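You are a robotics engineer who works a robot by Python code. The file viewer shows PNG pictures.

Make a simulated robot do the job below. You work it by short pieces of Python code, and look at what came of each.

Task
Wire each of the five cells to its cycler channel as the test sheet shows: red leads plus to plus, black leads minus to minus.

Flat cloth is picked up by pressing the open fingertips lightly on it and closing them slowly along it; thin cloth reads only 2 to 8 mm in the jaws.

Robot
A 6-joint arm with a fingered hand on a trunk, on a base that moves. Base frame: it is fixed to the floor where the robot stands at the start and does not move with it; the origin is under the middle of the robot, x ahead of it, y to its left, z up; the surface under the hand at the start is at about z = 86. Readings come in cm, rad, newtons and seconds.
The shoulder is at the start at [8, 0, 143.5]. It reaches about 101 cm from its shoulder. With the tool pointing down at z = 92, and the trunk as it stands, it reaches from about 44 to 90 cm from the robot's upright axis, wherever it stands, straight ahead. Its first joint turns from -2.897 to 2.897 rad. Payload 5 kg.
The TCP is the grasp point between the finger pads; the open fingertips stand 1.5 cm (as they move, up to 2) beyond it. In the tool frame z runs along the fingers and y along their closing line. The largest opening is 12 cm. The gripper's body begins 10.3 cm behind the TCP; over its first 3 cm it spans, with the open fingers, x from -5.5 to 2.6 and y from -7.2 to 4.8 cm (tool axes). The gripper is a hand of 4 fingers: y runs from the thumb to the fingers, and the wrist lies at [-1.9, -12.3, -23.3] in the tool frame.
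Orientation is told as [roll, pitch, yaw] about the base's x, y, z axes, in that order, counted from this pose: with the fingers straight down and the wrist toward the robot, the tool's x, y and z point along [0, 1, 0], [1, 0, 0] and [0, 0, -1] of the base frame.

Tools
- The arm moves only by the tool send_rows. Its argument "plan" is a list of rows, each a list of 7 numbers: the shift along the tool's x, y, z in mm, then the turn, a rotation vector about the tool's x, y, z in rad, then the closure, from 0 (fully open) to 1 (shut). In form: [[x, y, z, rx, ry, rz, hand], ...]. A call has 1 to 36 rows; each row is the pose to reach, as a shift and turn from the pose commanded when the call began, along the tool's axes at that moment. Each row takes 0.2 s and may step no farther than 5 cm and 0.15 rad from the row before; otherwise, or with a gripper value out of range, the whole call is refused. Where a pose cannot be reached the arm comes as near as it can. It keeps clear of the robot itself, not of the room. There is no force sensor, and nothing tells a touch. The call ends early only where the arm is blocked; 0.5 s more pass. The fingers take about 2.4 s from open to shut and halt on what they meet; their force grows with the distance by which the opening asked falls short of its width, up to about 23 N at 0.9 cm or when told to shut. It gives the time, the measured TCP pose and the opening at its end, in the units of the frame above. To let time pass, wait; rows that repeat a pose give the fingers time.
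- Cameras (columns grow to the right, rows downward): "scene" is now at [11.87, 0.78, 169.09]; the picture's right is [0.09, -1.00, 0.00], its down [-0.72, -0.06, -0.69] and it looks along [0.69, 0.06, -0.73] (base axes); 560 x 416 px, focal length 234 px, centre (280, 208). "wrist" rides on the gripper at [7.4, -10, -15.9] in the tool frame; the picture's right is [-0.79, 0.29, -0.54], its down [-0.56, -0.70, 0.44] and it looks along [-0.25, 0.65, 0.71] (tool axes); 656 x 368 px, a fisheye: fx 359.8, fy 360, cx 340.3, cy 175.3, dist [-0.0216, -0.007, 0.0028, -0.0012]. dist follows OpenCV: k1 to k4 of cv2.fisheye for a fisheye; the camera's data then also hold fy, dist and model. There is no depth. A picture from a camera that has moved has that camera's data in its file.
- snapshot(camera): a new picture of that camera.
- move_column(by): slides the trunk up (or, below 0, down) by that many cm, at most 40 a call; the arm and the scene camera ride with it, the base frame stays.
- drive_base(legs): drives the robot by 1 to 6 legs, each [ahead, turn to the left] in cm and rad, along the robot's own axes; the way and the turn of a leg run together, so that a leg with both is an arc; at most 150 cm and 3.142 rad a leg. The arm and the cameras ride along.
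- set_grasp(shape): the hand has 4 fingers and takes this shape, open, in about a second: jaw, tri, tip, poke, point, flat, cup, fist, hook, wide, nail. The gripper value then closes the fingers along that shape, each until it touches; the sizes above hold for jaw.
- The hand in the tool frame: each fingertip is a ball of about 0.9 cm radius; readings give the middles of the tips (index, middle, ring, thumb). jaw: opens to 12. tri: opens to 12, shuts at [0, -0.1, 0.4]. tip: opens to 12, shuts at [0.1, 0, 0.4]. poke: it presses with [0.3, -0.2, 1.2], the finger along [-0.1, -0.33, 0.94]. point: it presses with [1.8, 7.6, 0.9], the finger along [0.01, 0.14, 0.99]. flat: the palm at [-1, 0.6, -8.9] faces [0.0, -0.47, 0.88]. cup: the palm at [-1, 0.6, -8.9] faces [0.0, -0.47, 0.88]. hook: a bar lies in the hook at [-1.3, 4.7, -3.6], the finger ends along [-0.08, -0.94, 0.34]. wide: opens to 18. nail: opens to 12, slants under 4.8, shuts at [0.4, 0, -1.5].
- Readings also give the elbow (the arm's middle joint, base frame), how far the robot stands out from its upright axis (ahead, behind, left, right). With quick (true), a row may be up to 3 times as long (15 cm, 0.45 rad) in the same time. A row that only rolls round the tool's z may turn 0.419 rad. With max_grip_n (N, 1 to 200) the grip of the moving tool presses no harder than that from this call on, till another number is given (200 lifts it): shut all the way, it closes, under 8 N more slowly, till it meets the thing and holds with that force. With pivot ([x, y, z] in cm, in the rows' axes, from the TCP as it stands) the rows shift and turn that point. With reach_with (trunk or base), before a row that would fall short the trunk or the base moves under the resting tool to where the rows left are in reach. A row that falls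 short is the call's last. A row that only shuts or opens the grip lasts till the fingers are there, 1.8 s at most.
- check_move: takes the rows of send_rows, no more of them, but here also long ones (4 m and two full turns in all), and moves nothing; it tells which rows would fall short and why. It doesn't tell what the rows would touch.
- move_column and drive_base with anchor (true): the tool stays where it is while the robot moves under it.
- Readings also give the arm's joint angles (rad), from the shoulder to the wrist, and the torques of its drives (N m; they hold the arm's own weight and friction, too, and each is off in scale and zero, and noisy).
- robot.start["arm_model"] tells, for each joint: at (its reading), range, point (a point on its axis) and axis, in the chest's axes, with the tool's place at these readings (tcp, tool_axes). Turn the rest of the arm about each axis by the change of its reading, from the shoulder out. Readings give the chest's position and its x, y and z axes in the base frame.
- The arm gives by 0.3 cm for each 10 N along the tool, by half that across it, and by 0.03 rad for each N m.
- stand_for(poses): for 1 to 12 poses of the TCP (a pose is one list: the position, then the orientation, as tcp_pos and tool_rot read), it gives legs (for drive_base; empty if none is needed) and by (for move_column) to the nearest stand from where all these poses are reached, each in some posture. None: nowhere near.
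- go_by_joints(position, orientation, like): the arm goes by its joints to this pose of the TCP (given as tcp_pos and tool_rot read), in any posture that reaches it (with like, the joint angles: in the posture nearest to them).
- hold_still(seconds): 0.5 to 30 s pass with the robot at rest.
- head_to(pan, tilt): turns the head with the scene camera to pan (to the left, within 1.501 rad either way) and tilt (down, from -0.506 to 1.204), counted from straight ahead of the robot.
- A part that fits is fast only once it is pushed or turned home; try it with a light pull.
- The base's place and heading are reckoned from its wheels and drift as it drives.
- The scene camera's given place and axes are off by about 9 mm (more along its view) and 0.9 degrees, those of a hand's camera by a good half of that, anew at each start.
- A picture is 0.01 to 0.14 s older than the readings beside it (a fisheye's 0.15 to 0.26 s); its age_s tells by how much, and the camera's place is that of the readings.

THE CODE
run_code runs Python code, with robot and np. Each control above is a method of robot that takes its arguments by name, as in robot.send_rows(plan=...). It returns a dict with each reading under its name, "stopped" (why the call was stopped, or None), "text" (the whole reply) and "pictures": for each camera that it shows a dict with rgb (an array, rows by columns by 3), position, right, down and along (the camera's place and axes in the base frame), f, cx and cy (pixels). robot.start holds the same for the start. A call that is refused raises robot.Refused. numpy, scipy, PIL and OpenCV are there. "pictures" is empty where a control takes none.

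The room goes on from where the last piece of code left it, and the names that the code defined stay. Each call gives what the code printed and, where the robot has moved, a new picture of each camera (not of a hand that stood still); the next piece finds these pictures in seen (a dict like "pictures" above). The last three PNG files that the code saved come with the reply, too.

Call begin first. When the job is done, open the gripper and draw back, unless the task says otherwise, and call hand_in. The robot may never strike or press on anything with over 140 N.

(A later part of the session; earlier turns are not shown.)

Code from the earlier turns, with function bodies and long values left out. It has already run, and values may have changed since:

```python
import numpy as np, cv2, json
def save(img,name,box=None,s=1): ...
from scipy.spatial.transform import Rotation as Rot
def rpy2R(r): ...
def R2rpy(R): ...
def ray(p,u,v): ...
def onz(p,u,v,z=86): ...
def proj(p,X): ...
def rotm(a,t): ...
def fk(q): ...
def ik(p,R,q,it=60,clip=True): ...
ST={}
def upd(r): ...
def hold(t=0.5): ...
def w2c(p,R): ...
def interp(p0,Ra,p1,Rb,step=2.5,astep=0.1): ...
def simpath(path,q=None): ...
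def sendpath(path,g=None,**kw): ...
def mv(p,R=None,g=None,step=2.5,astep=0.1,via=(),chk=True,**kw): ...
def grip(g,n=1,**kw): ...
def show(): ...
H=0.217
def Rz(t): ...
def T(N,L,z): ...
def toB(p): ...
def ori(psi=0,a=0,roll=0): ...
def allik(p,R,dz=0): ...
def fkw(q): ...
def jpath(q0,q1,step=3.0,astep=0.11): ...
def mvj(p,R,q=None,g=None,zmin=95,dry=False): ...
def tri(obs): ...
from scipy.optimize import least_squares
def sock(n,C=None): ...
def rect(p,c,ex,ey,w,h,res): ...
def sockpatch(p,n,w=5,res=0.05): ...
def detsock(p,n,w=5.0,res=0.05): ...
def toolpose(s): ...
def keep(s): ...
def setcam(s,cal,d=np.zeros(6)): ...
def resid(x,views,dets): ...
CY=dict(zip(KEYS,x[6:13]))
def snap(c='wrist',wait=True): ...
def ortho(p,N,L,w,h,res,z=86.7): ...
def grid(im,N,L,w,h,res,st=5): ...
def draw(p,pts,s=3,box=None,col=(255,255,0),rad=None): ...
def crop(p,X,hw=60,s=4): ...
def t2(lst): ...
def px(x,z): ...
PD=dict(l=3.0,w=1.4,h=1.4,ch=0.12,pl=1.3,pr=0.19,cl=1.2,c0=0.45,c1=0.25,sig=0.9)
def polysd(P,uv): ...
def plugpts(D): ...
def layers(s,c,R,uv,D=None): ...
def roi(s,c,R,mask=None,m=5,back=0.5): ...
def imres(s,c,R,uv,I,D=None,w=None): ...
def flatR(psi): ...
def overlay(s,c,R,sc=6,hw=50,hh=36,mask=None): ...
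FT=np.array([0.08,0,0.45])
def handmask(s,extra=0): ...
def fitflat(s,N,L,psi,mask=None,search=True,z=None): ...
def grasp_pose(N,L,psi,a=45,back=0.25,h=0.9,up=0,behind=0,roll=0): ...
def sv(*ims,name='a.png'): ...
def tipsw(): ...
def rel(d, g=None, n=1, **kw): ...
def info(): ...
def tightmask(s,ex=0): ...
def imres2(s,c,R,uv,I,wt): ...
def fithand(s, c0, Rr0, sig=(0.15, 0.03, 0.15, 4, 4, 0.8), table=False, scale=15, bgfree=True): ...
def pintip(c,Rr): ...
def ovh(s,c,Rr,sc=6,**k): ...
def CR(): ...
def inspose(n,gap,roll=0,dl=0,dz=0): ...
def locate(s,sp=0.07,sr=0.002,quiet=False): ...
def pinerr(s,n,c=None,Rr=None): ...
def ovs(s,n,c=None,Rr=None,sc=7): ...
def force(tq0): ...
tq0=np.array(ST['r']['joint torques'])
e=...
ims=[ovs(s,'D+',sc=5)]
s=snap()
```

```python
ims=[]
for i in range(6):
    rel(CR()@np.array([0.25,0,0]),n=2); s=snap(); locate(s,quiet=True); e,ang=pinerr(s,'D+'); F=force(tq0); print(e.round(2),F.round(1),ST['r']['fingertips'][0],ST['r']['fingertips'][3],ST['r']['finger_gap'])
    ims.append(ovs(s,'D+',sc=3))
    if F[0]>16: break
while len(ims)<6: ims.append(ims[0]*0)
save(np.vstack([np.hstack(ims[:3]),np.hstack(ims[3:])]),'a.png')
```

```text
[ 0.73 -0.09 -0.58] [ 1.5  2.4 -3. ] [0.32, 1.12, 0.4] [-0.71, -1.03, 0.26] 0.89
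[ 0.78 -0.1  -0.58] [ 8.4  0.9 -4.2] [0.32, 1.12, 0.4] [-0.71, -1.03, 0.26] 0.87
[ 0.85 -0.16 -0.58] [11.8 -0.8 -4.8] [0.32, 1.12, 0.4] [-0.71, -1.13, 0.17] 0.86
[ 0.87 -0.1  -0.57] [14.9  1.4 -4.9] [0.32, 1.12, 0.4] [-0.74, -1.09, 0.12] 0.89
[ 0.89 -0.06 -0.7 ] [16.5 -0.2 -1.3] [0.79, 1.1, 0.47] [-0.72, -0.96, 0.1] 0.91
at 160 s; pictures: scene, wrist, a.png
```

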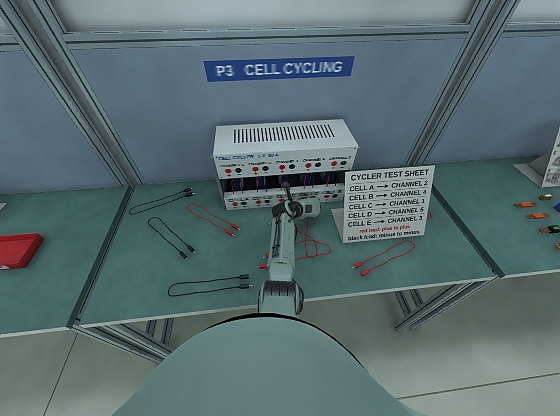

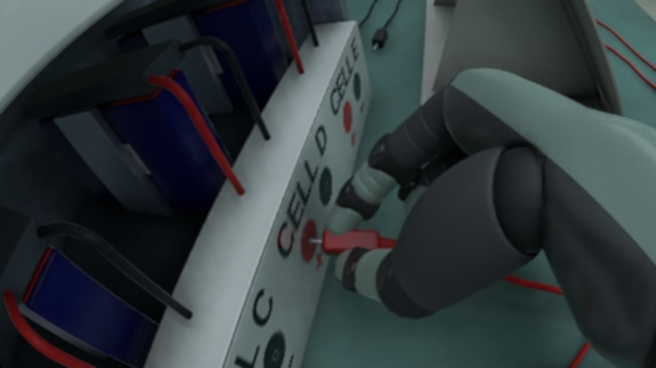

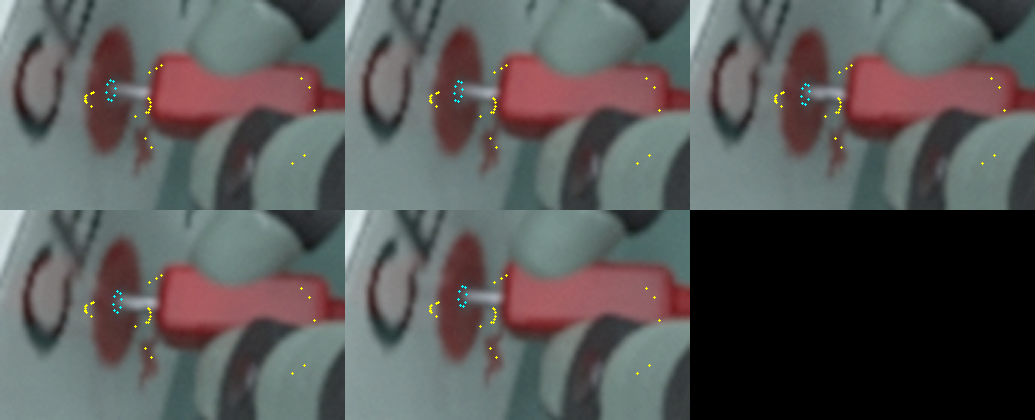

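```python
print(ST['r']['tool_rot'],R2rpy(inspose('D+',1)[1]).round(3), toB(ST['p']))
ims=[]
rel(CR()@np.array([-0.9,0,0]),n=3); print(force(tq0).round(1),ST['r']['tool_rot']); info()
grip(0.82,2); s=snap(); locate(s,quiet=True); ims.append(ovs(s,'D+',sc=5)); print(pinerr(s,'D+')[0].round(2),force(tq0).round(1),ST['r']['tool_rot']); info()
def fitsock(s,n,depth=0.7,mask=None):
    # a plug standing in socket n: depth, roll, pitch, yaw about the mouth
    mask=handmask(s) if mask is None else mask
    def pose(x):
        R=CR()@Rot.from_rotvec(np.radians(x[1:4])).as_matrix(); return sock(n)+CR()@np.array([0,x[4],x[5]])+R[:,0]*(x[0]-PD['pl']-PD['l']/2),R
    x=np.array([depth,0,0,0,0,0.])
    for m in (7,4,4):
        c,R=pose(x); uv,I=roi(s,c,R,mask,m=m); k=(uv-proj(s,c+R[:,0]*(PD['l']/2+0.25))[0])@(proj(s,c)[0]-proj(s,c+R[:,0])[0])>0; uv,I=uv[k],I[k]
        so=least_squares(lambda x:np.r_[imres(s,*pose(x),uv,I).ravel()/15,x[1:]/[10,4,4,0.05,0.05]],x,x_scale=[.1,3,3,3,.1,.1],loss='soft_l1',max_nfev=15); x=so.x
    return x,pose(x)
x,(c,R)=fitsock(s,'D+'); print(x.round(2))
sv(ims[0],overlay(s,c,R,5))
```

```text
[0.816, 0.068, -1.404] [ 0.811  0.025 -1.389] [ 94.38933704 -20.50295474  89.99      ]
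[ 6.   1.3 -3.1] [0.822, 0.068, -1.401]
tcp [ 94.36 -20.5   90.06] tipz [90.29 89.59] tips [0.9, 1.09, 0.52] [-0.63, -0.9, 0.11] gap 0.9 tq [-2.99, 20.19, -0.11, 15.24, -0.66, 1.65, -0.31] None
[ 0.96 -0.03 -0.71] [ 0.8 -1.3 -0.8] [0.824, 0.066, -1.394]
tcp [ 94.38 -20.45  89.98] tipz [89.6  89.95] tips [0.17, 2.04, 0.55] [0.01, -2.15, 0.26] gap 2.16 tq [-0.43, 19.47, -0.04, 14.9, -1.65, 0.71, -0.15] None
[  0.75 -14.66 -10.67   4.42  -0.56  -0.68]
at 163 s; pictures: scene, wrist, a.png
```

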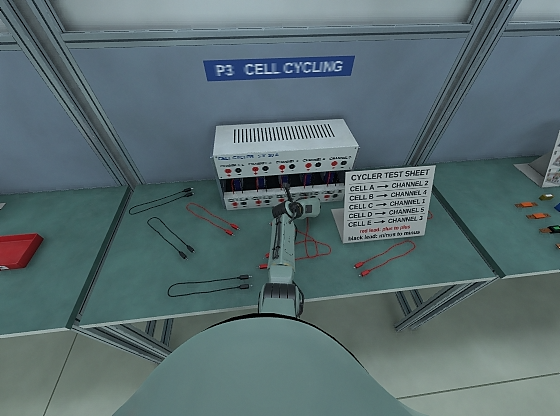

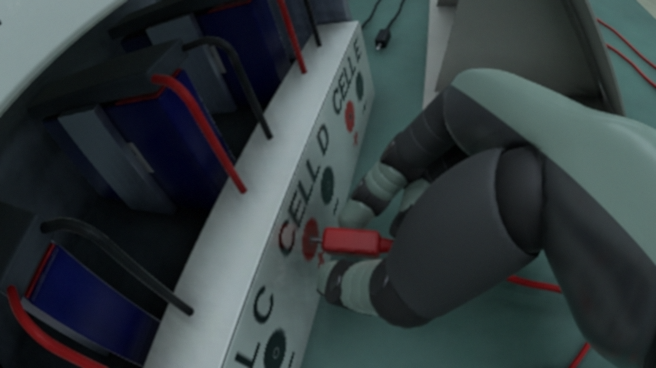

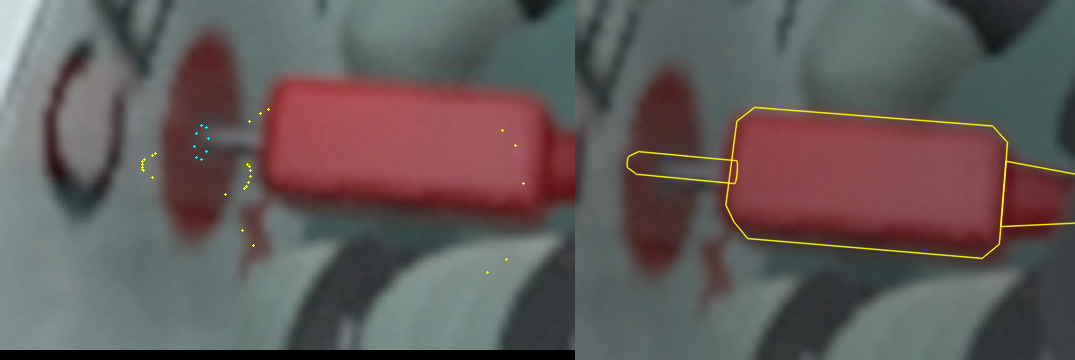

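```python
rel(CR()@np.array([-2.5,0,2.5]),n=3); v1=snap(); locate(v1)
mv(T(88,-20,94),ori(-25,50)); v2=snap(); locate(v2)
mv(T(87,-22,93),ori(25,60)); v3=snap(); locate(v3)
def fitsock(ss,n,x=(0.7,0,0,0,0,0),sg=(30,15,15,0.1,0.1)):
    def pose(x):
        R=CR()@Rot.from_rotvec(np.radians(x[1:4])).as_matrix(); return sock(n)+CR()@np.array([0,x[4],x[5]])+R[:,0]*(x[0]-PD['pl']-PD['l']/2),R
    x=np.array(x,float)
    for m in (8,5,4):
        c,R=pose(x); dat=[]
        for s in ss:
            uv,I=roi(s,c,R,handmask(s),m=m); k=(uv-proj(s,c+R[:,0]*(PD['l']/2+0.15))[0])@(proj(s,c)[0]-proj(s,c+R[:,0])[0])>0; dat.append((s,uv[k],I[k]))
        so=least_squares(lambda x:np.concatenate([imres(s,*pose(x),uv,I).ravel()/15 for s,uv,I in dat]+[x[1:]/sg]),x,x_scale=[.1,3,3,3,.1,.1],loss='soft_l1',max_nfev=15); x=so.x
    return x,pose(x)
x,(c,R)=fitsock([v1,v2,v3],'D+',(0.6,-15,-5,0,0,0)); print(x.round(2))
sv(*[overlay(s,c,R,4) for s in (v1,v2,v3)])
```

```text
loc ['D-', 'E+', 'E-'] [-0.03 -0.03 -0.07] [ 0.7  0.5 -0.1] res 0.16000000000000003
loc ['D-', 'E+', 'E-', '4+'] [-0.11  0.04 -0.01] [-0.4  0.5  0.8] res 0.16000000000000003
loc ['C+', 'C-', 'D-', 'E+', 'E-', '4+'] [-0.06 -0.04  0.01] [-0.4  0.1 -0.8] res 0.04000000000000001
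[ 4.700e-01 -1.512e+01 -6.070e+00  2.150e+00  1.000e-02  1.100e-01]
at 169 s; pictures: scene, wrist, a.png
```

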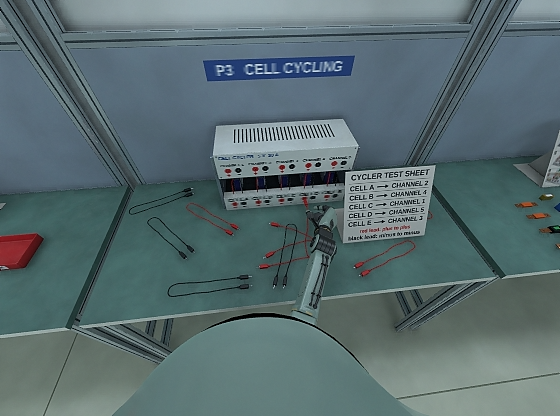

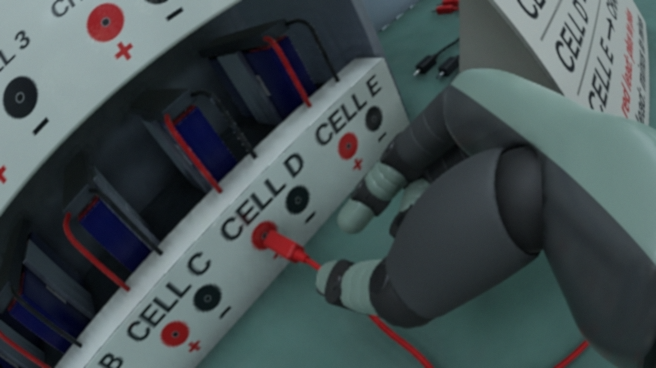

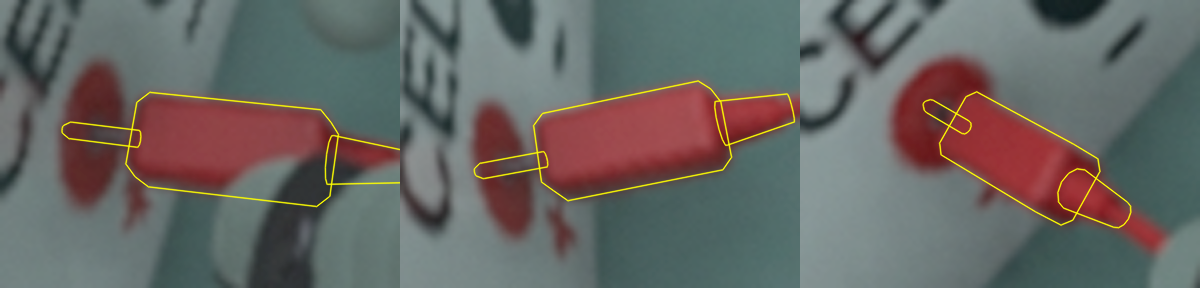

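```python
def sockgrasp(c,psi=None,a=55,back=0.3,roll=0,behind=0,up=0):
    R=ori(np.degrees(CY['yaw']) if psi is None else psi,a,roll); return c+CR()@np.array([-back-behind,0,up])-R@FT,R
def fine(p,R,n=2,tol=0.06):
    for i in range(n):
        s=snap(); locate(s,quiet=True); e=p-s['p']
        if np.linalg.norm(e)<tol: break
        rel(e)
    return s
def path_rel(ds,g=None,**kw):
    if g is not None: ST['g']=g
    return upd(robot.send_rows(plan=[[*map(float,ST['R'].T@CR()@np.array(d,float)*10),0,0,0,float(ST['g'])] for d in ds],**kw))
def wiggle(dx,r=0.15,turns=1,n=6):
    m=n*turns; ds=[[dx*(k+1)/m,r*np.sin(2*np.pi*k/n),r*np.cos(2*np.pi*k/n)] for k in range(m)]+[[dx,0,0]]
    return path_rel(ds)
def tipmid(s): return CR().T@(s['p']+s['R']@s['tips'][[0,3]].mean(0))
mv(*sockgrasp(c,behind=1.5,up=2.5)); mv(*sockgrasp(c),step=1); s=fine(*sockgrasp(c)); tq0=np.array(ST['r']['joint torques'])
ims=[ovs(s,'D+',sc=3)]
grip(1.0,3,max_grip_n=12); rel([0,0,0.3]); s=snap(); locate(s,quiet=True); ims.append(ovs(s,'D+',sc=3)); 
p0=s['p'].copy(); print((CR().T@(p0-sock('D+'))).round(2),force(tq0).round(1),s['tips'][[0,3]].tolist()); cmd=0
for i in range(4):
    wiggle(0.25); cmd+=0.25; s=snap(); locate(s,quiet=True); d=CR().T@(s['p']-p0); print('cmd',cmd,d.round(2),force(tq0).round(1),s['tips'][[0,3]].tolist()); ims.append(ovs(s,'D+',sc=3))
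    if cmd-d[0]>0.55: break
while len(ims)<6: ims.append(ims[0]*0)
save(np.vstack([np.hstack(ims[:3]),np.hstack(ims[3:])]),'a.png')
```

```text
[-3.04 -0.19  0.23] [-2.8  2.4  3.3] [[0.26, 1.43, 0.48], [0.04, -1.44, 0.27]]
cmd 0.25 [ 0.13 -0.03  0.  ] [ 5.3 -0.6 -0.1] [[0.26, 1.43, 0.48], [-0.16, -1.38, 0.26]]
cmd 0.5 [ 0.2  -0.02  0.04] [3.  1.4 1.8] [[0.26, 1.43, 0.48], [-0.16, -1.38, 0.26]]
cmd 0.75 [ 0.41 -0.12  0.08] [2.7 1.9 5.2] [[0.09, 1.29, 0.5], [-0.19, -1.38, 0.34]]
cmd 1.0 [ 0.52 -0.06  0.02] [5.3 2.4 3.3] [[0.09, 1.29, 0.5], [-0.19, -1.38, 0.34]]
at 184 s; pictures: scene, wrist, a.png
```

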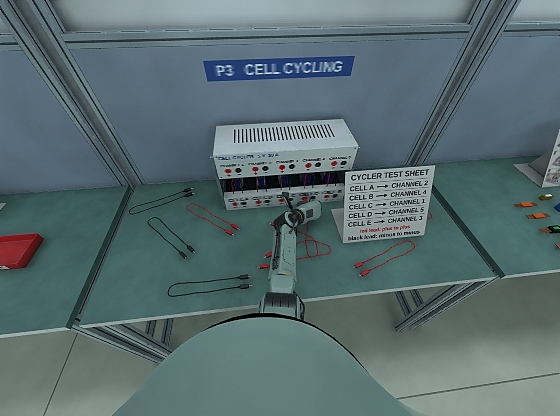

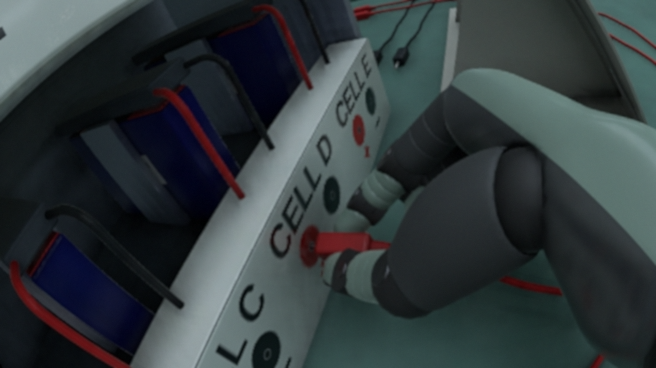

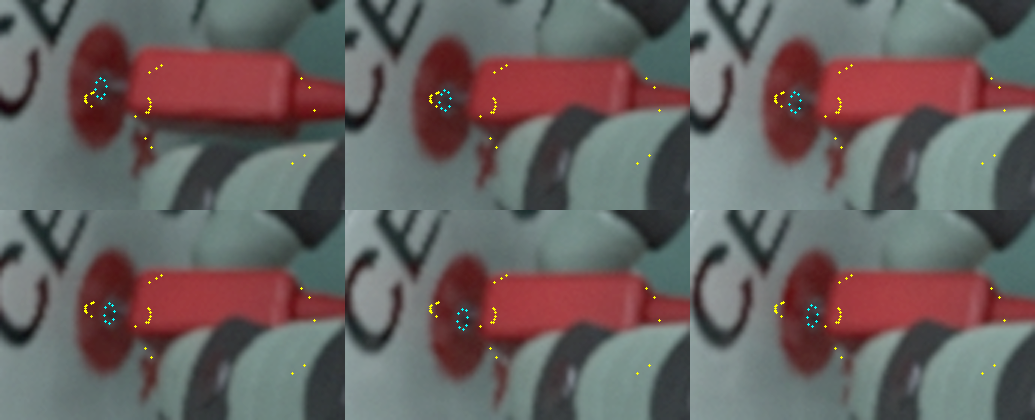

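```python
ims=[]
path_rel([[0,0.22,0]])
for i in range(3):
    wiggle(0.2 if i else 0.05); cmd+=0.2 if i else 0.05; s=snap(); locate(s,quiet=True); d=CR().T@(s['p']-p0); print('cmd',round(cmd,2),d.round(2),(tipmid(s)-CR().T@sock('D+')).round(2),force(tq0).round(1),s['tips'][[0,3]].tolist()); ims.append(ovs(s,'D+',sc=3))
    if cmd-d[0]>0.7: break
sv(*ims)
```

```text
cmd 1.05 [0.6  0.04 0.03] [-2.1  -0.1   0.03] [7.9 1.9 1.9] [[0.09, 1.29, 0.5], [-0.08, -1.38, 0.31]]
cmd 1.25 [ 0.85  0.1  -0.01] [-1.85 -0.04 -0.01] [5.8 2.2 1.8] [[0.09, 1.29, 0.5], [-0.08, -1.38, 0.31]]
cmd 1.45 [0.97 0.14 0.01] [-1.7  -0.05  0.08] [4.6 3.  3.1] [[0.24, 1.4, 0.46], [-0.08, -1.38, 0.31]]
at 192 s; pictures: scene, wrist, a.png
```

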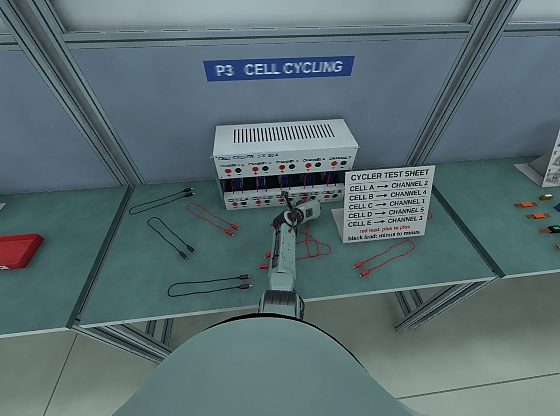

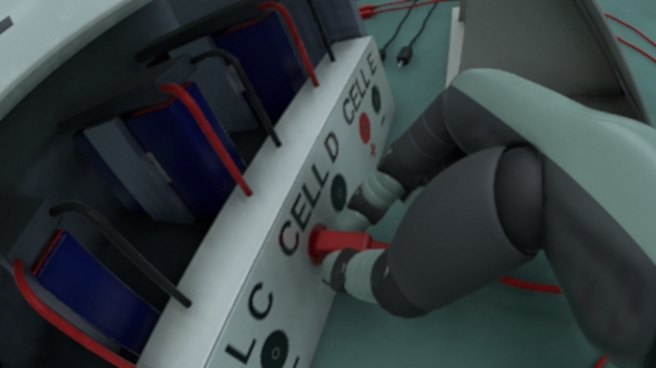

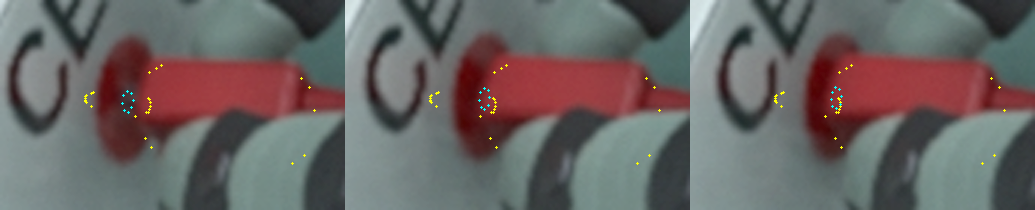

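```python
def rep(tag):
    s=snap(); locate(s,quiet=True); d=CR().T@(s['p']-p0); print(tag,'cmd',round(cmd,2),d.round(2),(tipmid(s)-CR().T@sock('D+')).round(2),force(tq0).round(1),s['tips'][[0,3]].tolist()); return s
wiggle(0.25,r=0.1); cmd+=0.25; s=rep('push'); ims=[ovs(s,'D+',sc=3)]
d=(CR().T@(s['p']-p0))[0]; path_rel([[d-cmd-0.05,0,0]]); cmd=d-0.05; s=rep('relax')
path_rel([[-0.15,0,0]]); cmd-=0.15; s=rep('pull'); ims.append(ovs(s,'D+',sc=3))
wiggle(0.75,r=0.05); cmd+=0.75; s=rep('push'); path_rel([[-0.5,0,0]]); cmd-=0.5
grip(0.82,2); s=rep('open'); ims.append(ovs(s,'D+',sc=3))
rel(CR()@np.array([-2.5,0,2.5]),n=3)
mv(T(88,-20,94),ori(-25,50)); v2=snap(); locate(v2)
mv(T(87,-22,93),ori(25,60)); v3=snap(); locate(v3)
x,(c,R)=fitsock([v2,v3],'D+',(1.2,-5,0,0,0,0)); print(x.round(2))
sv(*ims); sv(*[overlay(s,c,R,5) for s in (v2,v3)],name='b.png')
```

```text
push cmd 1.7 [1.06 0.11 0.01] [-1.59 -0.09  0.06] [ 9.3  1.9 -0. ] [[0.23, 1.41, 0.54], [-0.08, -1.38, 0.31]]
relax cmd 1.01 [0.96 0.12 0.01] [-1.67 -0.08  0.17] [-0.4  3.2  1.7] [[0.23, 1.41, 0.54], [0.12, -1.39, 0.22]]
pull cmd 0.86 [0.93 0.12 0.01] [-1.69 -0.07  0.17] [-1.3  2.5  0.8] [[0.23, 1.41, 0.54], [0.12, -1.39, 0.22]]
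push cmd 1.61 [1.06 0.2  0.1 ] [-1.61 -0.02  0.1 ] [9.6 1.  1.1] [[0.23, 1.41, 0.54], [-0.18, -1.34, 0.32]]
open cmd 1.11 [ 1.05  0.21 -0.04] [-1.6   0.01  0.02] [-0.9  0.5  1.1] [[0.13, 1.97, 0.51], [0.03, -1.93, 0.3]]
loc ['D-', 'E+', 'E-', '4+'] [-0.07  0.14 -0.02] [0.1 0.4 1. ] res 0.13999999999999999
loc ['C+', 'C-', 'D-', 'E+', 'E-', '3-', '4+'] [-0.03  0.03 -0.03] [-0.5 -0.6  0.1] res 0.12
[ 1.23 -6.41 -3.8   1.36  0.07  0.16]
at 207 s; pictures: scene, wrist, a.png, b.png
```

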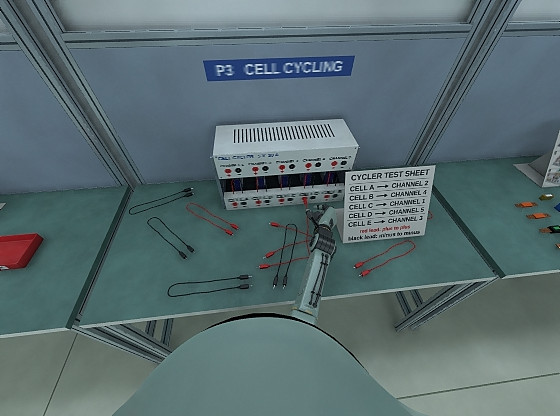

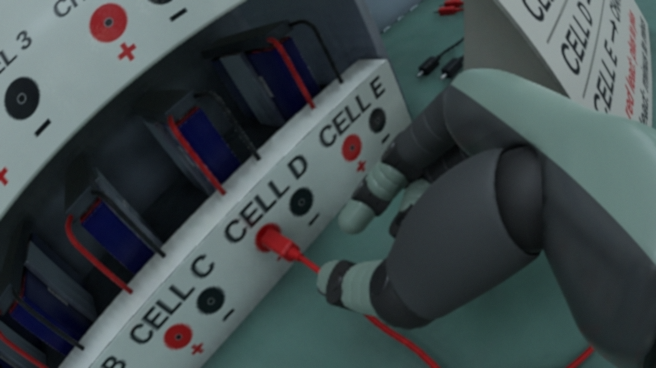

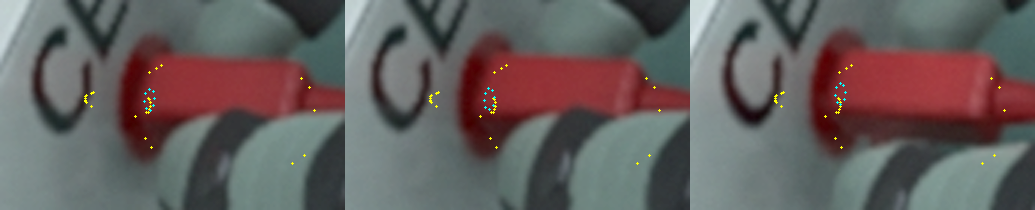

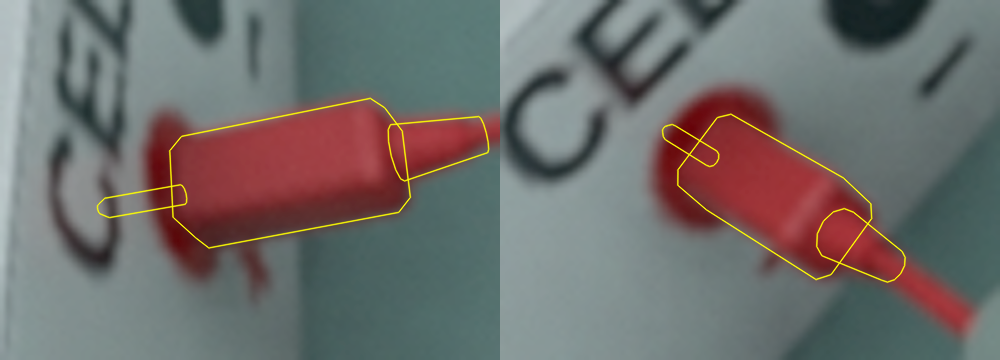

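```python
mv(T(75,-18,103),ori(10,45)); o1=snap()
mv(T(60,-8,101),ori(0,35)); o2=snap()
mvj(T(62,40,112),ori(20,45))
def overview(name='a.png'):
    S=snap('scene'); save(grid(ortho(S,83,-10,150,66,0.125,86.3),83,-10,150,66,0.125,10),name); return S
S=overview()
save(grid(ortho(o2,74,-9,44,44,0.055,86.3),74,-9,44,44,0.055,5),'b.png')
```

```text
at 217 s; pictures: scene, wrist, a.png, b.png
```

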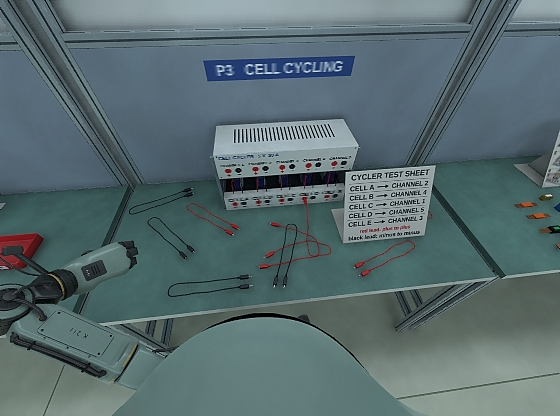

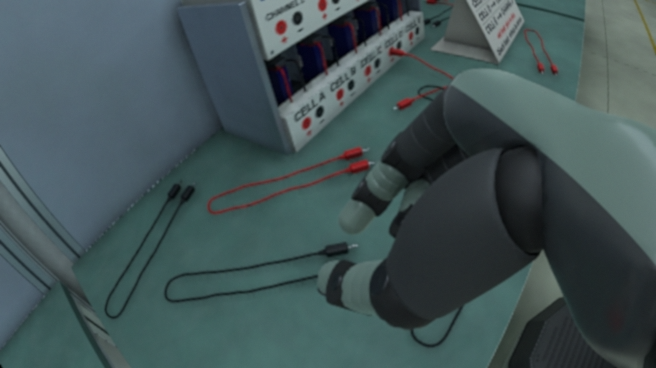

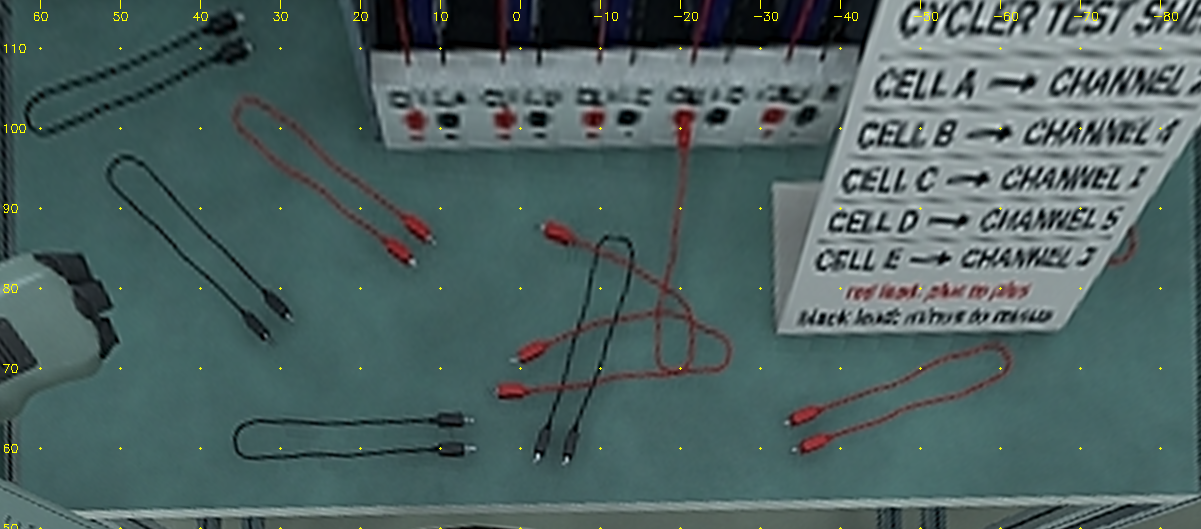

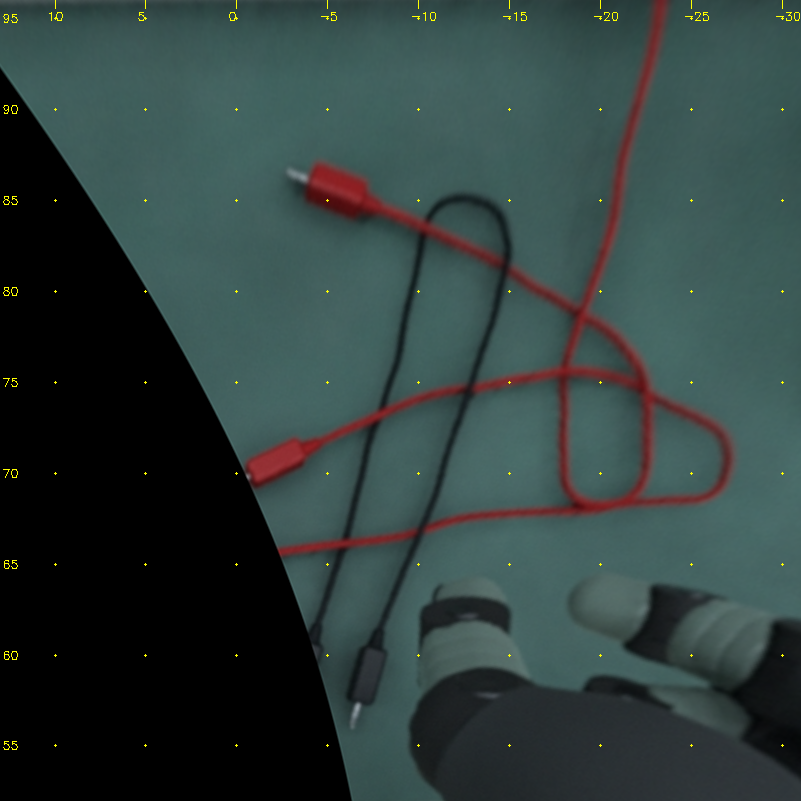

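```python
HS=np.array([[0.2,1.6,0.5,0.9],[0.4,2.6,-1.5,1.1],[0.7,3.7,-3.7,1.2],[1.1,3.6,-7,1.3],[1.5,3.2,-10.5,1.5],[-1.2,3,-4.4,1.2],[-3.6,2.8,-5.2,1.2],[-3.5,0,-5.7,1.2],[-3.7,3,-8,1.3],[-3.7,3,-10.5,1.5],
 [0,-1.6,0.3,1.0],[0,-2.7,-2,1.3],[0,-4,-4.5,1.5],[0,-4.5,-8,2.2],[0,-4.5,-11,2.6],[-1.5,0,-12,4],[-1.8,-3.5,-14,4],[-1.9,-7,-16.3,3.3],[-1.9,-9.5,-19.6,3.6],[-1.9,-12.3,-23.3,5.5],
 [7.5,-10,-15,2.0],[8.1,-11.6,-16.8,2.0],[4,-9.5,-16.5,1.0]])
SH=dict(dL=0.0,dN=0.0)
def boxd(P,lo,hi):
    d=np.maximum(np.array(lo)-P,P-np.array(hi)); return np.linalg.norm(np.maximum(d,0),axis=1)+np.minimum(d.max(1),0)
def envd(Pw):
    P=Pw@Rz(H); out={}
    Pc=(Pw-T(CY['N'],CY['L'],0))@CR()
    out['cycler']=boxd(Pc,[0,-28.5,86],[21,28.5,117])
    Ps=P-[SH['dN'],SH['dL'],0]
    u=np.array([13.9,26.3]); ln=np.linalg.norm(u); u/=ln; q=Ps[:,[0,2]]-[74.4,86]
    b=boxd(np.stack([q@u,Ps[:,1],q@[u[1],-u[0]]],1),[0,-69.1,-0.2],[ln,-32.8,0.5])
    def rib(L0): return np.linalg.norm(np.maximum(np.stack([np.abs(Ps[:,1]-L0)-0.3,(Ps[:,0]-91.2)*0.96+(Ps[:,2]-86)*0.28,-(q@[u[1],-u[0]])],1),0),axis=1)
    out['sheet']=np.minimum(b,np.minimum(rib(-40.1),rib(-61.8)))
    out['wall']=119-P[:,0]
    out['table']=boxd(P,[52,-250,80],[121,250,86])
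    return out
def clear(q,cp=None,cR=None):
    cp=ST['cp'] if cp is None else cp; cR=ST['cR'] if cR is None else cR
    p,R,pts,_=fk(q); p=cR@p+cp; R=cR@R; pts=pts@cR.T+cp
    P=np.vstack([HS[:,:3]@R.T+p]+[pts[2]+(pts[4]-pts[2])*t for t in np.linspace(0,0.9,7)]+[pts[1]+(pts[2]-pts[1])*t for t in (0.5,0.75,0.95)])
    r=np.r_[HS[:,3],[6.5,5.5,5,5,5,5,5],[6.5]*3]
    d=envd(P); o={}
    for k,v in d.items():
        v=v-r
        if k in('table','cycler'): v[[0,10]]+=3; v[[1,11]]+=0.5
        o[k]=(round(float(v.min()),1),int(v.argmin()))
    return o
def cmin(qs,**k):
    o={}
    for q in qs:
        for a,b in clear(q,**k).items():
            if a not in o or b[0]<o[a][0]: o[a]=b
    return o
def stand(N,L,z,hd=0): return dict(cp=T(N,L,z),cR=Rz(H+hd))
def iks(p,R,cp,cR,branch=-1):
    pc=cR.T@(p-cp); Rc=cR.T@R; az=-np.arctan2(pc[1],pc[0]-8); sols=[]
    for q5 in (0.,-1.5,1.5):
        for q7 in (0,-2,2):
            q,e=ik(pc,Rc,[az,0.6,0,1.2,q5,branch*1.2,q7],it=40)
            if e<0.05 and q[5]*branch>0: return q
    return None
for nm,(p,R) in dict(r5=(T(82,-75.5,86.5),ori(90,0)),k5=(T(96.3,-76.7,86.5),ori(135,0)),k5b=(T(96.3,-76.7,86.5),ori(120,15)),front=(T(60,-74,89),ori(90,0))).items():
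    for st in [(14,-78,143.5),(17,-72,143.5),(17,-72,136),(17,-60,143.5)]:
        q=iks(p,R,**stand(*st)); print(nm,st,None if q is None else (q.round(2).tolist(),clear(q,**stand(*st))))
for n,a,ro in [('E-',45,0),('E-',35,0),('E-',35,-15),('E+',45,0),('E+',35,0),('5+',45,0),('5+',35,-20),('4-',45,0),('5-',10,0)]:
    R=ori(1,a,ro); p=sock(n)+CR()@np.array([-3.5,0,0.5])-R@FT; q=iks(p,R,**stand(14,-10,143.5)); print(n,a,ro,None if q is None else clear(q,**stand(14,-10,143.5)))
```

```text
r5 (14, -78, 143.5) ([-0.01, 0.25, 0.0, 1.57, -0.01, -1.18, 0.01], {'cycler': (34.4, 4), 'sheet': (3.9, 15), 'wall': (32.1, 2), 'table': (1.4, 1)})
r5 (17, -72, 143.5) ([0.12, 0.19, 0.0, 1.66, 0.08, -1.21, -0.12], {'cycler': (34.4, 4), 'sheet': (3.9, 15), 'wall': (32.1, 2), 'table': (1.4, 1)})
r5 (17, -72, 136) ([0.12, 0.23, 0.0, 1.82, 0.07, -1.42, -0.11], {'cycler': (34.4, 4), 'sheet': (3.9, 15), 'wall': (32.1, 2), 'table': (1.4, 1)})
r5 (17, -60, 143.5) ([0.37, 0.26, 0.0, 1.56, 0.23, -1.22, -0.38], {'cycler': (34.4, 4), 'sheet': (3.9, 15), 'wall': (32.1, 2), 'table': (1.4, 1)})
k5 (14, -78, 143.5) None
k5 (17, -72, 143.5) ([0.23, 0.83, 0.0, 0.58, 0.6, -1.11, -1.2], {'cycler': (31.7, 4), 'sheet': (7.4, 20), 'wall': (16.5, 9), 'table': (1.4, 1)})
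k5 (17, -72, 136) ([0.23, 0.78, 0.0, 0.9, 0.55, -1.34, -1.05], {'cycler': (31.7, 4), 'sheet': (7.4, 20), 'wall': (16.5, 9), 'table': (1.4, 1)})
k5 (17, -60, 143.5) None
k5b (14, -78, 143.5) None
k5b (17, -72, 143.5) None
k5b (17, -72, 136) ([0.27, 0.84, 0.0, 0.75, 0.64, -1.3, -0.78], {'cycler': (33.7, 2), 'sheet': (7.9, 20), 'wall': (15.5, 9), 'table': (1.5, 1)})
k5b (17, -60, 143.5) None
front (14, -78, 143.5) ([-0.08, -0.27, 0.0, 2.22, -0.05, -1.31, 0.08], {'cycler': (45.4, 4), 'sheet': (11.9, 2), 'wall': (54.1, 2), 'table': (3.9, 1)})
front (17, -72, 143.5) ([0.17, -0.34, 0.0, 2.28, 0.11, -1.3, -0.17], {'cycler': (45.4, 4), 'sheet': (11.9, 2), 'wall': (54.1, 2), 'table': (3.9, 1)})
front (17, -72, 136) ([0.17, -0.26, 0.0, 2.45, 0.1, -1.55, -0.14], {'cycler': (45.4, 4), 'sheet': (11.9, 2), 'wall': (54.1, 2), 'table': (3.9, 1)})
front (17, -60, 143.5) ([0.61, -0.22, 0.0, 2.18, 0.36, -1.42, -0.57], {'cycler': (45.4, 4), 'sheet': (11.9, 2), 'wall': (54.1, 2), 'table': (3.9, 1)})
E- 45 0 {'cycler': (4.1, 1), 'sheet': (-3.3, 16), 'wall': (24.3, 0), 'table': (4.5, 6)}
E- 35 0 {'cycler': (3.8, 1), 'sheet': (-3.0, 16), 'wall': (24.3, 0), 'table': (5.5, 11)}
E- 35 -15 {'cycler': (3.8, 1), 'sheet': (-1.2, 15), 'wall': (24.3, 0), 'table': (4.7, 11)}
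E+ 45 0 {'cycler': (4.1, 1), 'sheet': (-1.6, 15), 'wall': (24.4, 0), 'table': (4.5, 6)}
E+ 35 0 {'cycler': (3.8, 1), 'sheet': (-1.1, 15), 'wall': (24.4, 0), 'table': (5.5, 11)}
5+ 45 0 {'cycler': (4.1, 1), 'sheet': (-0.8, 6), 'wall': (24.4, 0), 'table': (18.4, 23)}
5+ 35 -20 {'cycler': (3.8, 1), 'sheet': (-0.1, 6), 'wall': (24.4, 0), 'table': (18.7, 23)}
4- 45 0 {'cycler': (4.1, 1), 'sheet': (3.9, 2), 'wall': (24.5, 0), 'table': (18.1, 23)}
5- 10 0 {'cycler': (2.4, 2), 'sheet': (1.3, 6), 'wall': (18.7, 21), 'table': (25.2, 1)}
at 217 s; pictures: none, as the robot has not moved
```

```python
def base(): 
    b=ST['r']['robot x, y, heading']; c=toB(ST['cp']); return np.array([c[0],c[1],np.arctan2(ST['cR'][1,0],ST['cR'][0,0])-H])
def goq(q1,g=None,minc=1.0,zmin=92):
    P=jpath(ST['q'],q1); qs=[ST['q']+(q1-ST['q'])*t for t in np.linspace(0,1,15)]; c=cmin(qs); z=min(x[0][2] for x in P)
    if min(v[0] for v in c.values())<minc or z<zmin: raise RuntimeError(f'goq clearance {c} z {z:.1f}')
    return sendpath([(a,b) for a,b,_ in P[1:]],g)
QT=np.array([0,-0.1,0,2.35,0,-1.5,0.3])
def drive_to(N,L,hd=0):
    b=base(); d=np.array([N,L])-b[:2]; dist=np.linalg.norm(d)
    if abs(d[1])<1.0: legs=[[float(d[0]),0]]; cur=b[2]
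    else:
        an=np.arctan2(d[1],d[0]); 
        if abs(an)>1.75: an-=np.sign(an)*np.pi; dist=-dist
        legs=[[0,float(an-b[2])],[float(dist),0]]; cur=an
    if abs(hd-cur)>0.01: legs.append([0,float(hd-cur)])
    r=upd(robot.drive_base(legs=legs)); print('drive',np.round(legs,2).tolist(),r['stopped'],base().round(2)); return r
print(toB(fkw(QT)[0]))
goq(QT); drive_to(15,-72); upd(robot.head_to(pan=0,tilt=0.85)); show()
```

```text
[64.1813695   3.06833779 99.66517623]
drive [[0.0, -1.53], [72.07, 0.0], [0.0, 1.53]] None [ 1.627e+01 -7.417e+01 -2.000e-02]
p [ 82.41 -55.69  99.79] rpy [0.204, -0.079, -0.034] q [ 0.   -0.09  0.    2.35  0.   -1.51  0.29] gap 2.33 elbow [40.07, -67.31, 102.54] base [31.64, -69.06, 0.195] chest z 143.57 t 236.1
at 236 s; pictures: scene, wrist
```

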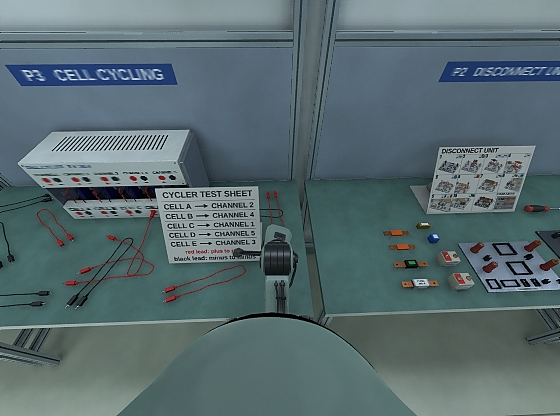

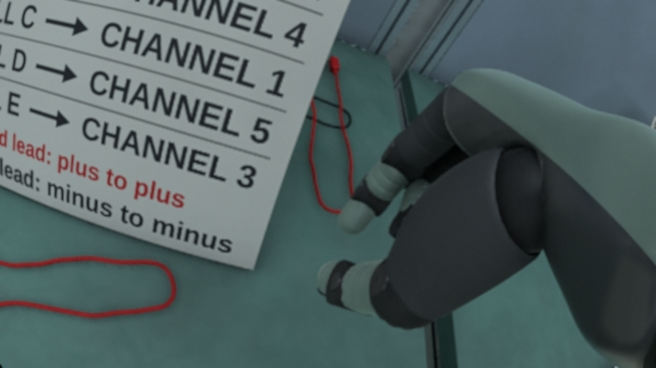

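```python
s=snap(); print('sheet front right corner',toB(onz(s,254.5,269,86.1)).round(1))
def mvc(p,R=None,g=None,minc=0.8,via=(),step=2.5,astep=0.1,ign=(),**kw):
    wp=[(ST['p'],ST['R'])]+[(np.array(a,float),b) for a,b in via]+[(np.array(p,float),ST['R'] if R is None else R)]
    path=[]
    for a,b in zip(wp[:-1],wp[1:]): path+=interp(*a,*b,step,astep)
    sm=simpath(path); e=max(x[1] for x in sm); j=max(x[2] for x in sm)
    if e>0.3 or j>0.6: raise RuntimeError(f'path bad err {e:.2f} jump {j:.2f} q {sm[int(np.argmax([x[1] for x in sm]))][0].round(2)}')
    c=cmin([x[0] for x in sm])
    if min(v[0] for k,v in c.items() if k not in ign)<minc: raise RuntimeError(f'clearance {c}')
    return sendpath(path,g,**kw)
mvc(T(84,-82,98),ori(125,15),via=[(T(72,-81,100),ori(110,10))]); s=snap(); show()
save(grid(ortho(s,92,-75,24,34,0.045,86.2),92,-75,24,34,0.045,2),'a.png')
```

```text
sheet front right corner [ 72.1 -69.1  86.1]
p [ 99.53 -61.77  97.85] rpy [0.255, 0.002, 0.827] q [ 0.35  0.56  0.    1.38  0.66 -1.7  -0.72] gap 2.33 elbow [64.18, -71.14, 111.24] base [31.64, -69.06, 0.195] chest z 143.57 t 240.6
at 241 s; pictures: scene, wrist, a.png
```

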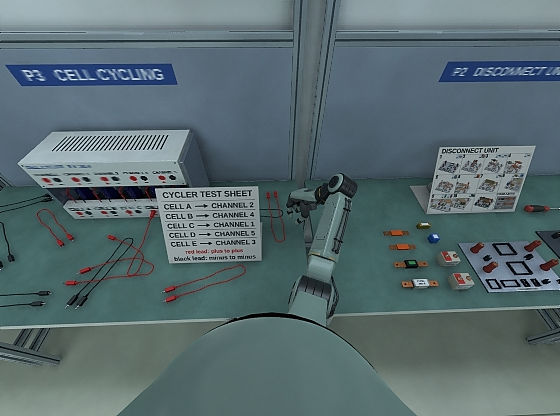

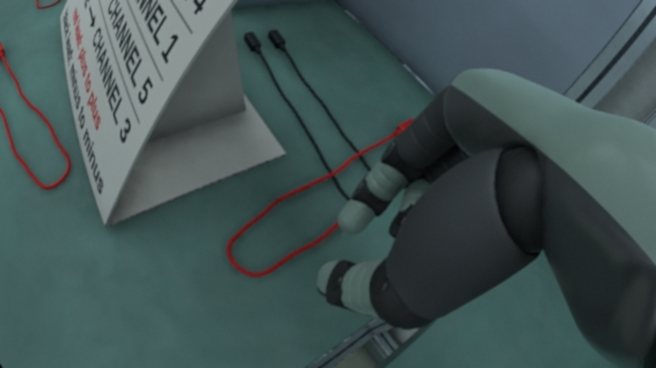

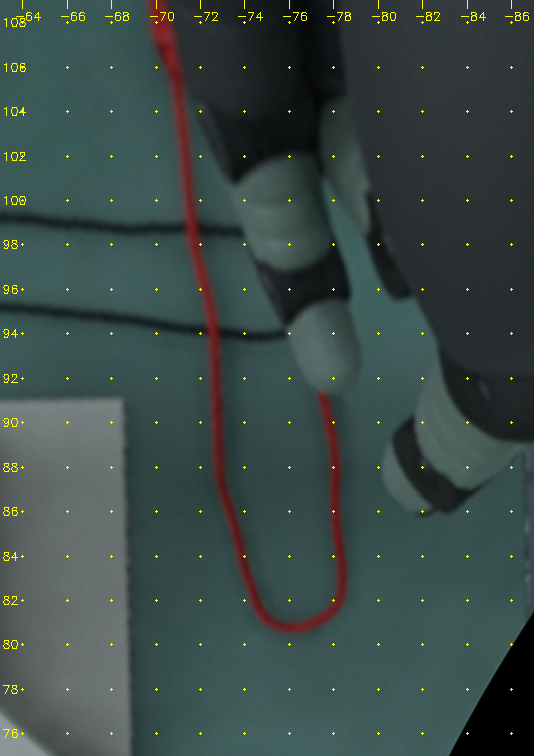

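```python
SH['dN']=-1.8
def touchdown(z_start_ok=True,stepz=0.15,maxn=10,thr=2.2):
    tq=np.array(ST['r']['joint torques']); 
    for i in range(maxn):
        rel([0,0,-stepz]); F=force(tq); 
        if -F[2]>thr: break
    return i,F.round(1),tipsw()[[0,3],2].round(2)
R=ori(90,0); P=T(80.8,-76.2,87.6)-R@FT
mvc(P+[0,0,3],R,g=0.84); mvc(P,R,step=1,ign=('table',)); s=snap(); a=s['rgb'][150:330,220:460]
print(touchdown())
grip(1.0,3,max_grip_n=12); info(); s=snap(); b=s['rgb'][150:330,220:460]
rel([0,0,3],n=5); info(); s=snap(); c=s['rgb'][150:330,220:460]
save(np.hstack([a,b,c]),'a.png',None,1.8)
```

```text
(5, array([ 1.2, -0.3, -6.9]), array([87.09, 87.18]))
tcp [ 80.84 -76.28  87.46] tipz [86.87 87.09] tips [0.28, 0.9, 0.59] [0.04, -0.81, 0.37] gap 0.0 tq [-0.56, 9.93, -0.21, 11.15, 0.11, 0.03, -0.18] None
tcp [ 80.58 -76.41  90.34] tipz [89.75 90.06] tips [0.25, 0.66, 0.59] [-0.06, -0.57, 0.28] gap 0.0 tq [-0.65, 14.06, 0.03, 13.86, 0.24, 0.91, -0.02] None
at 252 s; pictures: scene, wrist, a.png
```

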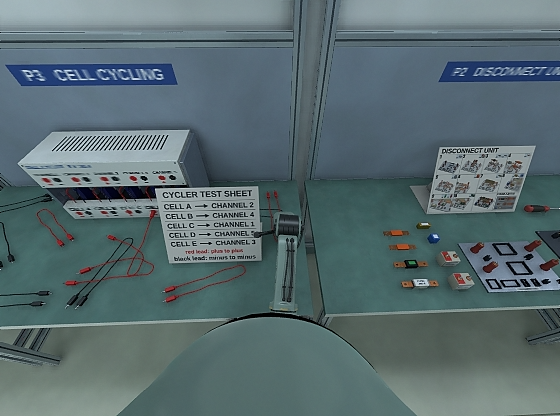

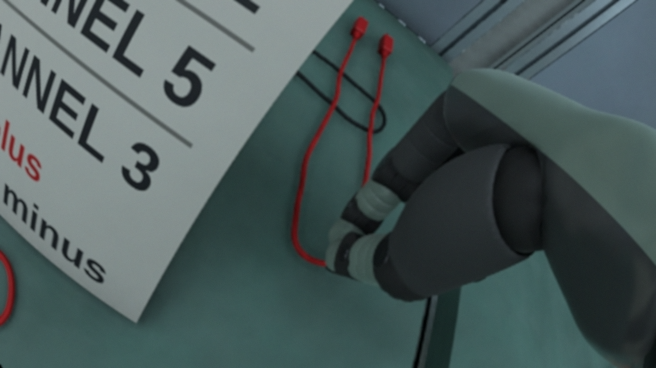

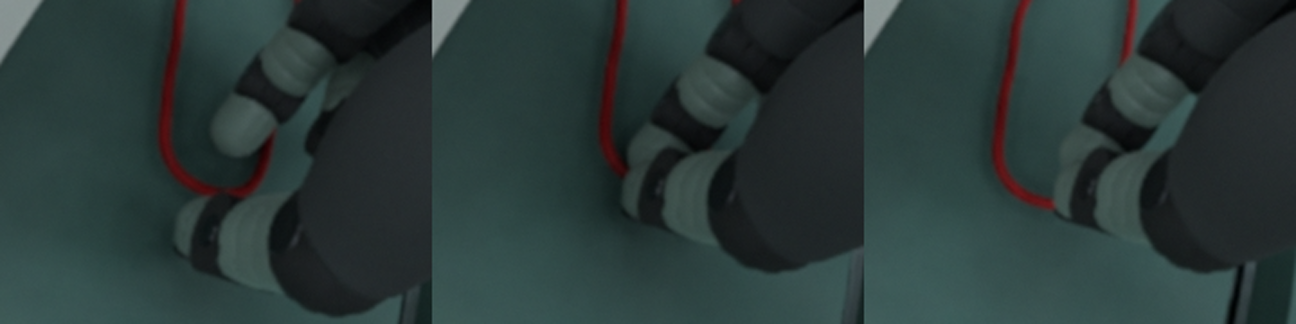

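```python
upd(robot.set_grasp(shape='nail')); grip(0.86,2); info(); s=snap()
save(grid(ortho(s,84,-76,12,14,0.03,86.2),84,-76,12,14,0.03,2),'b.png')
```

```text
tcp [ 80.58 -76.4   90.3 ] tipz [91.82 92.01] tips [0.47, 1.8, -1.52] [0.34, -1.93, -1.71] gap 1.87 tq [0.01, 13.69, 0.32, 13.3, 0.32, 0.92, -0.09] None
at 256 s; pictures: scene, wrist, b.png
```

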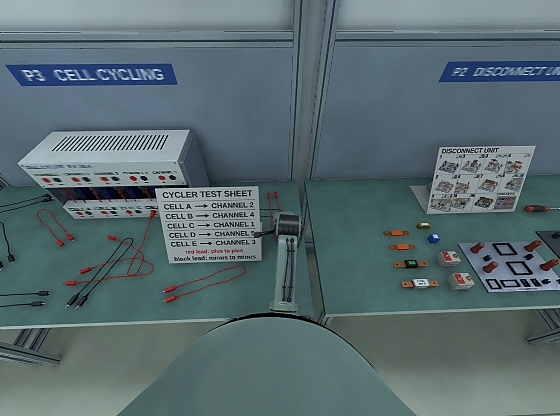

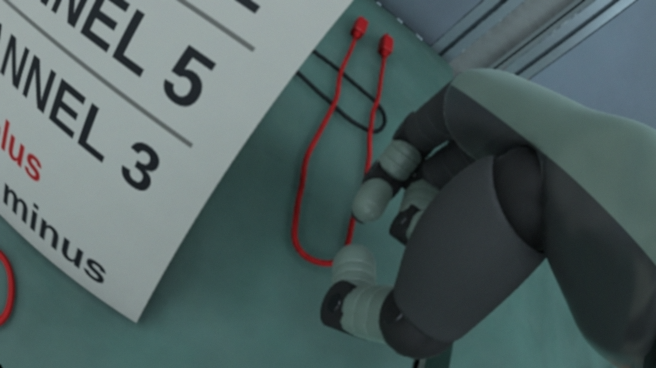

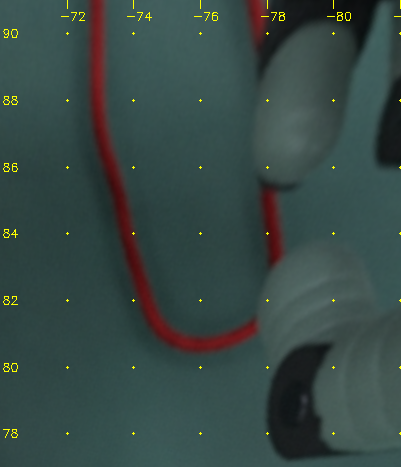

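```python
FN=np.array([0.4,0,-1.6])
R=ori(90,0); P=T(80.6,-76.0,87.7)-R@FN
mv(P,R,step=1); s=snap(); a=s['rgb'][150:330,220:460]
print(touchdown(thr=2.0))
grip(1.0,3,max_grip_n=5); info(); s=snap(); b=s['rgb'][150:330,220:460]
rel([0,0,3],n=5); info(); s=snap(); c=s['rgb'][150:330,220:460]
save(np.hstack([a,b,c]),'a.png',None,1.8)
```

```text
(5, array([ 0.1, -0.3, -3.6]), array([86.86, 86.95]))
tcp [ 80.75 -76.41  85.4 ] tipz [86.73 86.94] tips [0.58, 0.62, -1.33] [0.33, -0.99, -1.54] gap 0.01 tq [-0.11, 10.79, -0.11, 12.24, 0.17, 0.15, -0.19] None
tcp [ 80.68 -76.35  88.35] tipz [89.68 89.89] tips [0.58, 0.62, -1.33] [0.29, -1.02, -1.54] gap 0.01 tq [-1.53, 13.64, 0.0, 14.38, 0.18, 0.75, -0.11] None
at 265 s; pictures: scene, wrist, a.png
```

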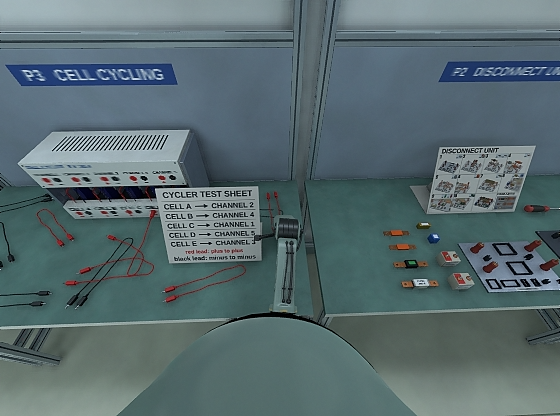

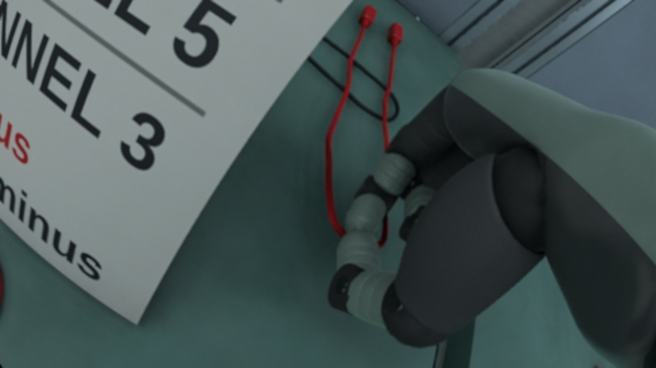

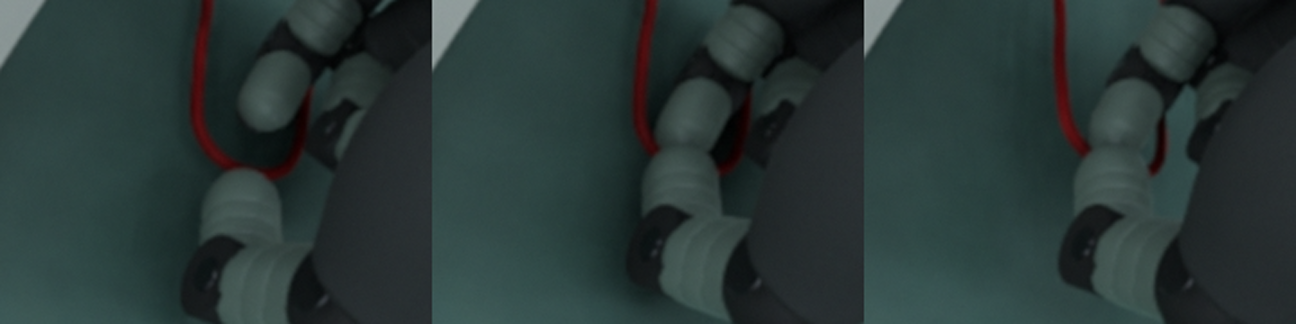

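```python
mv(T(62,-76.5,90),step=1.2); s=snap(); info()
save(grid(ortho(s,85,-68,36,50,0.07,86.2),85,-68,36,50,0.07,5),'a.png')
```

```text
tcp [ 62.06 -76.7   89.91] tipz [91.24 91.45] tips [0.58, 0.62, -1.33] [0.29, -1.02, -1.54] gap 0.01 tq [0.23, 4.93, -0.72, 14.4, 0.31, 0.97, -0.02] None
at 269 s; pictures: scene, wrist, a.png
```

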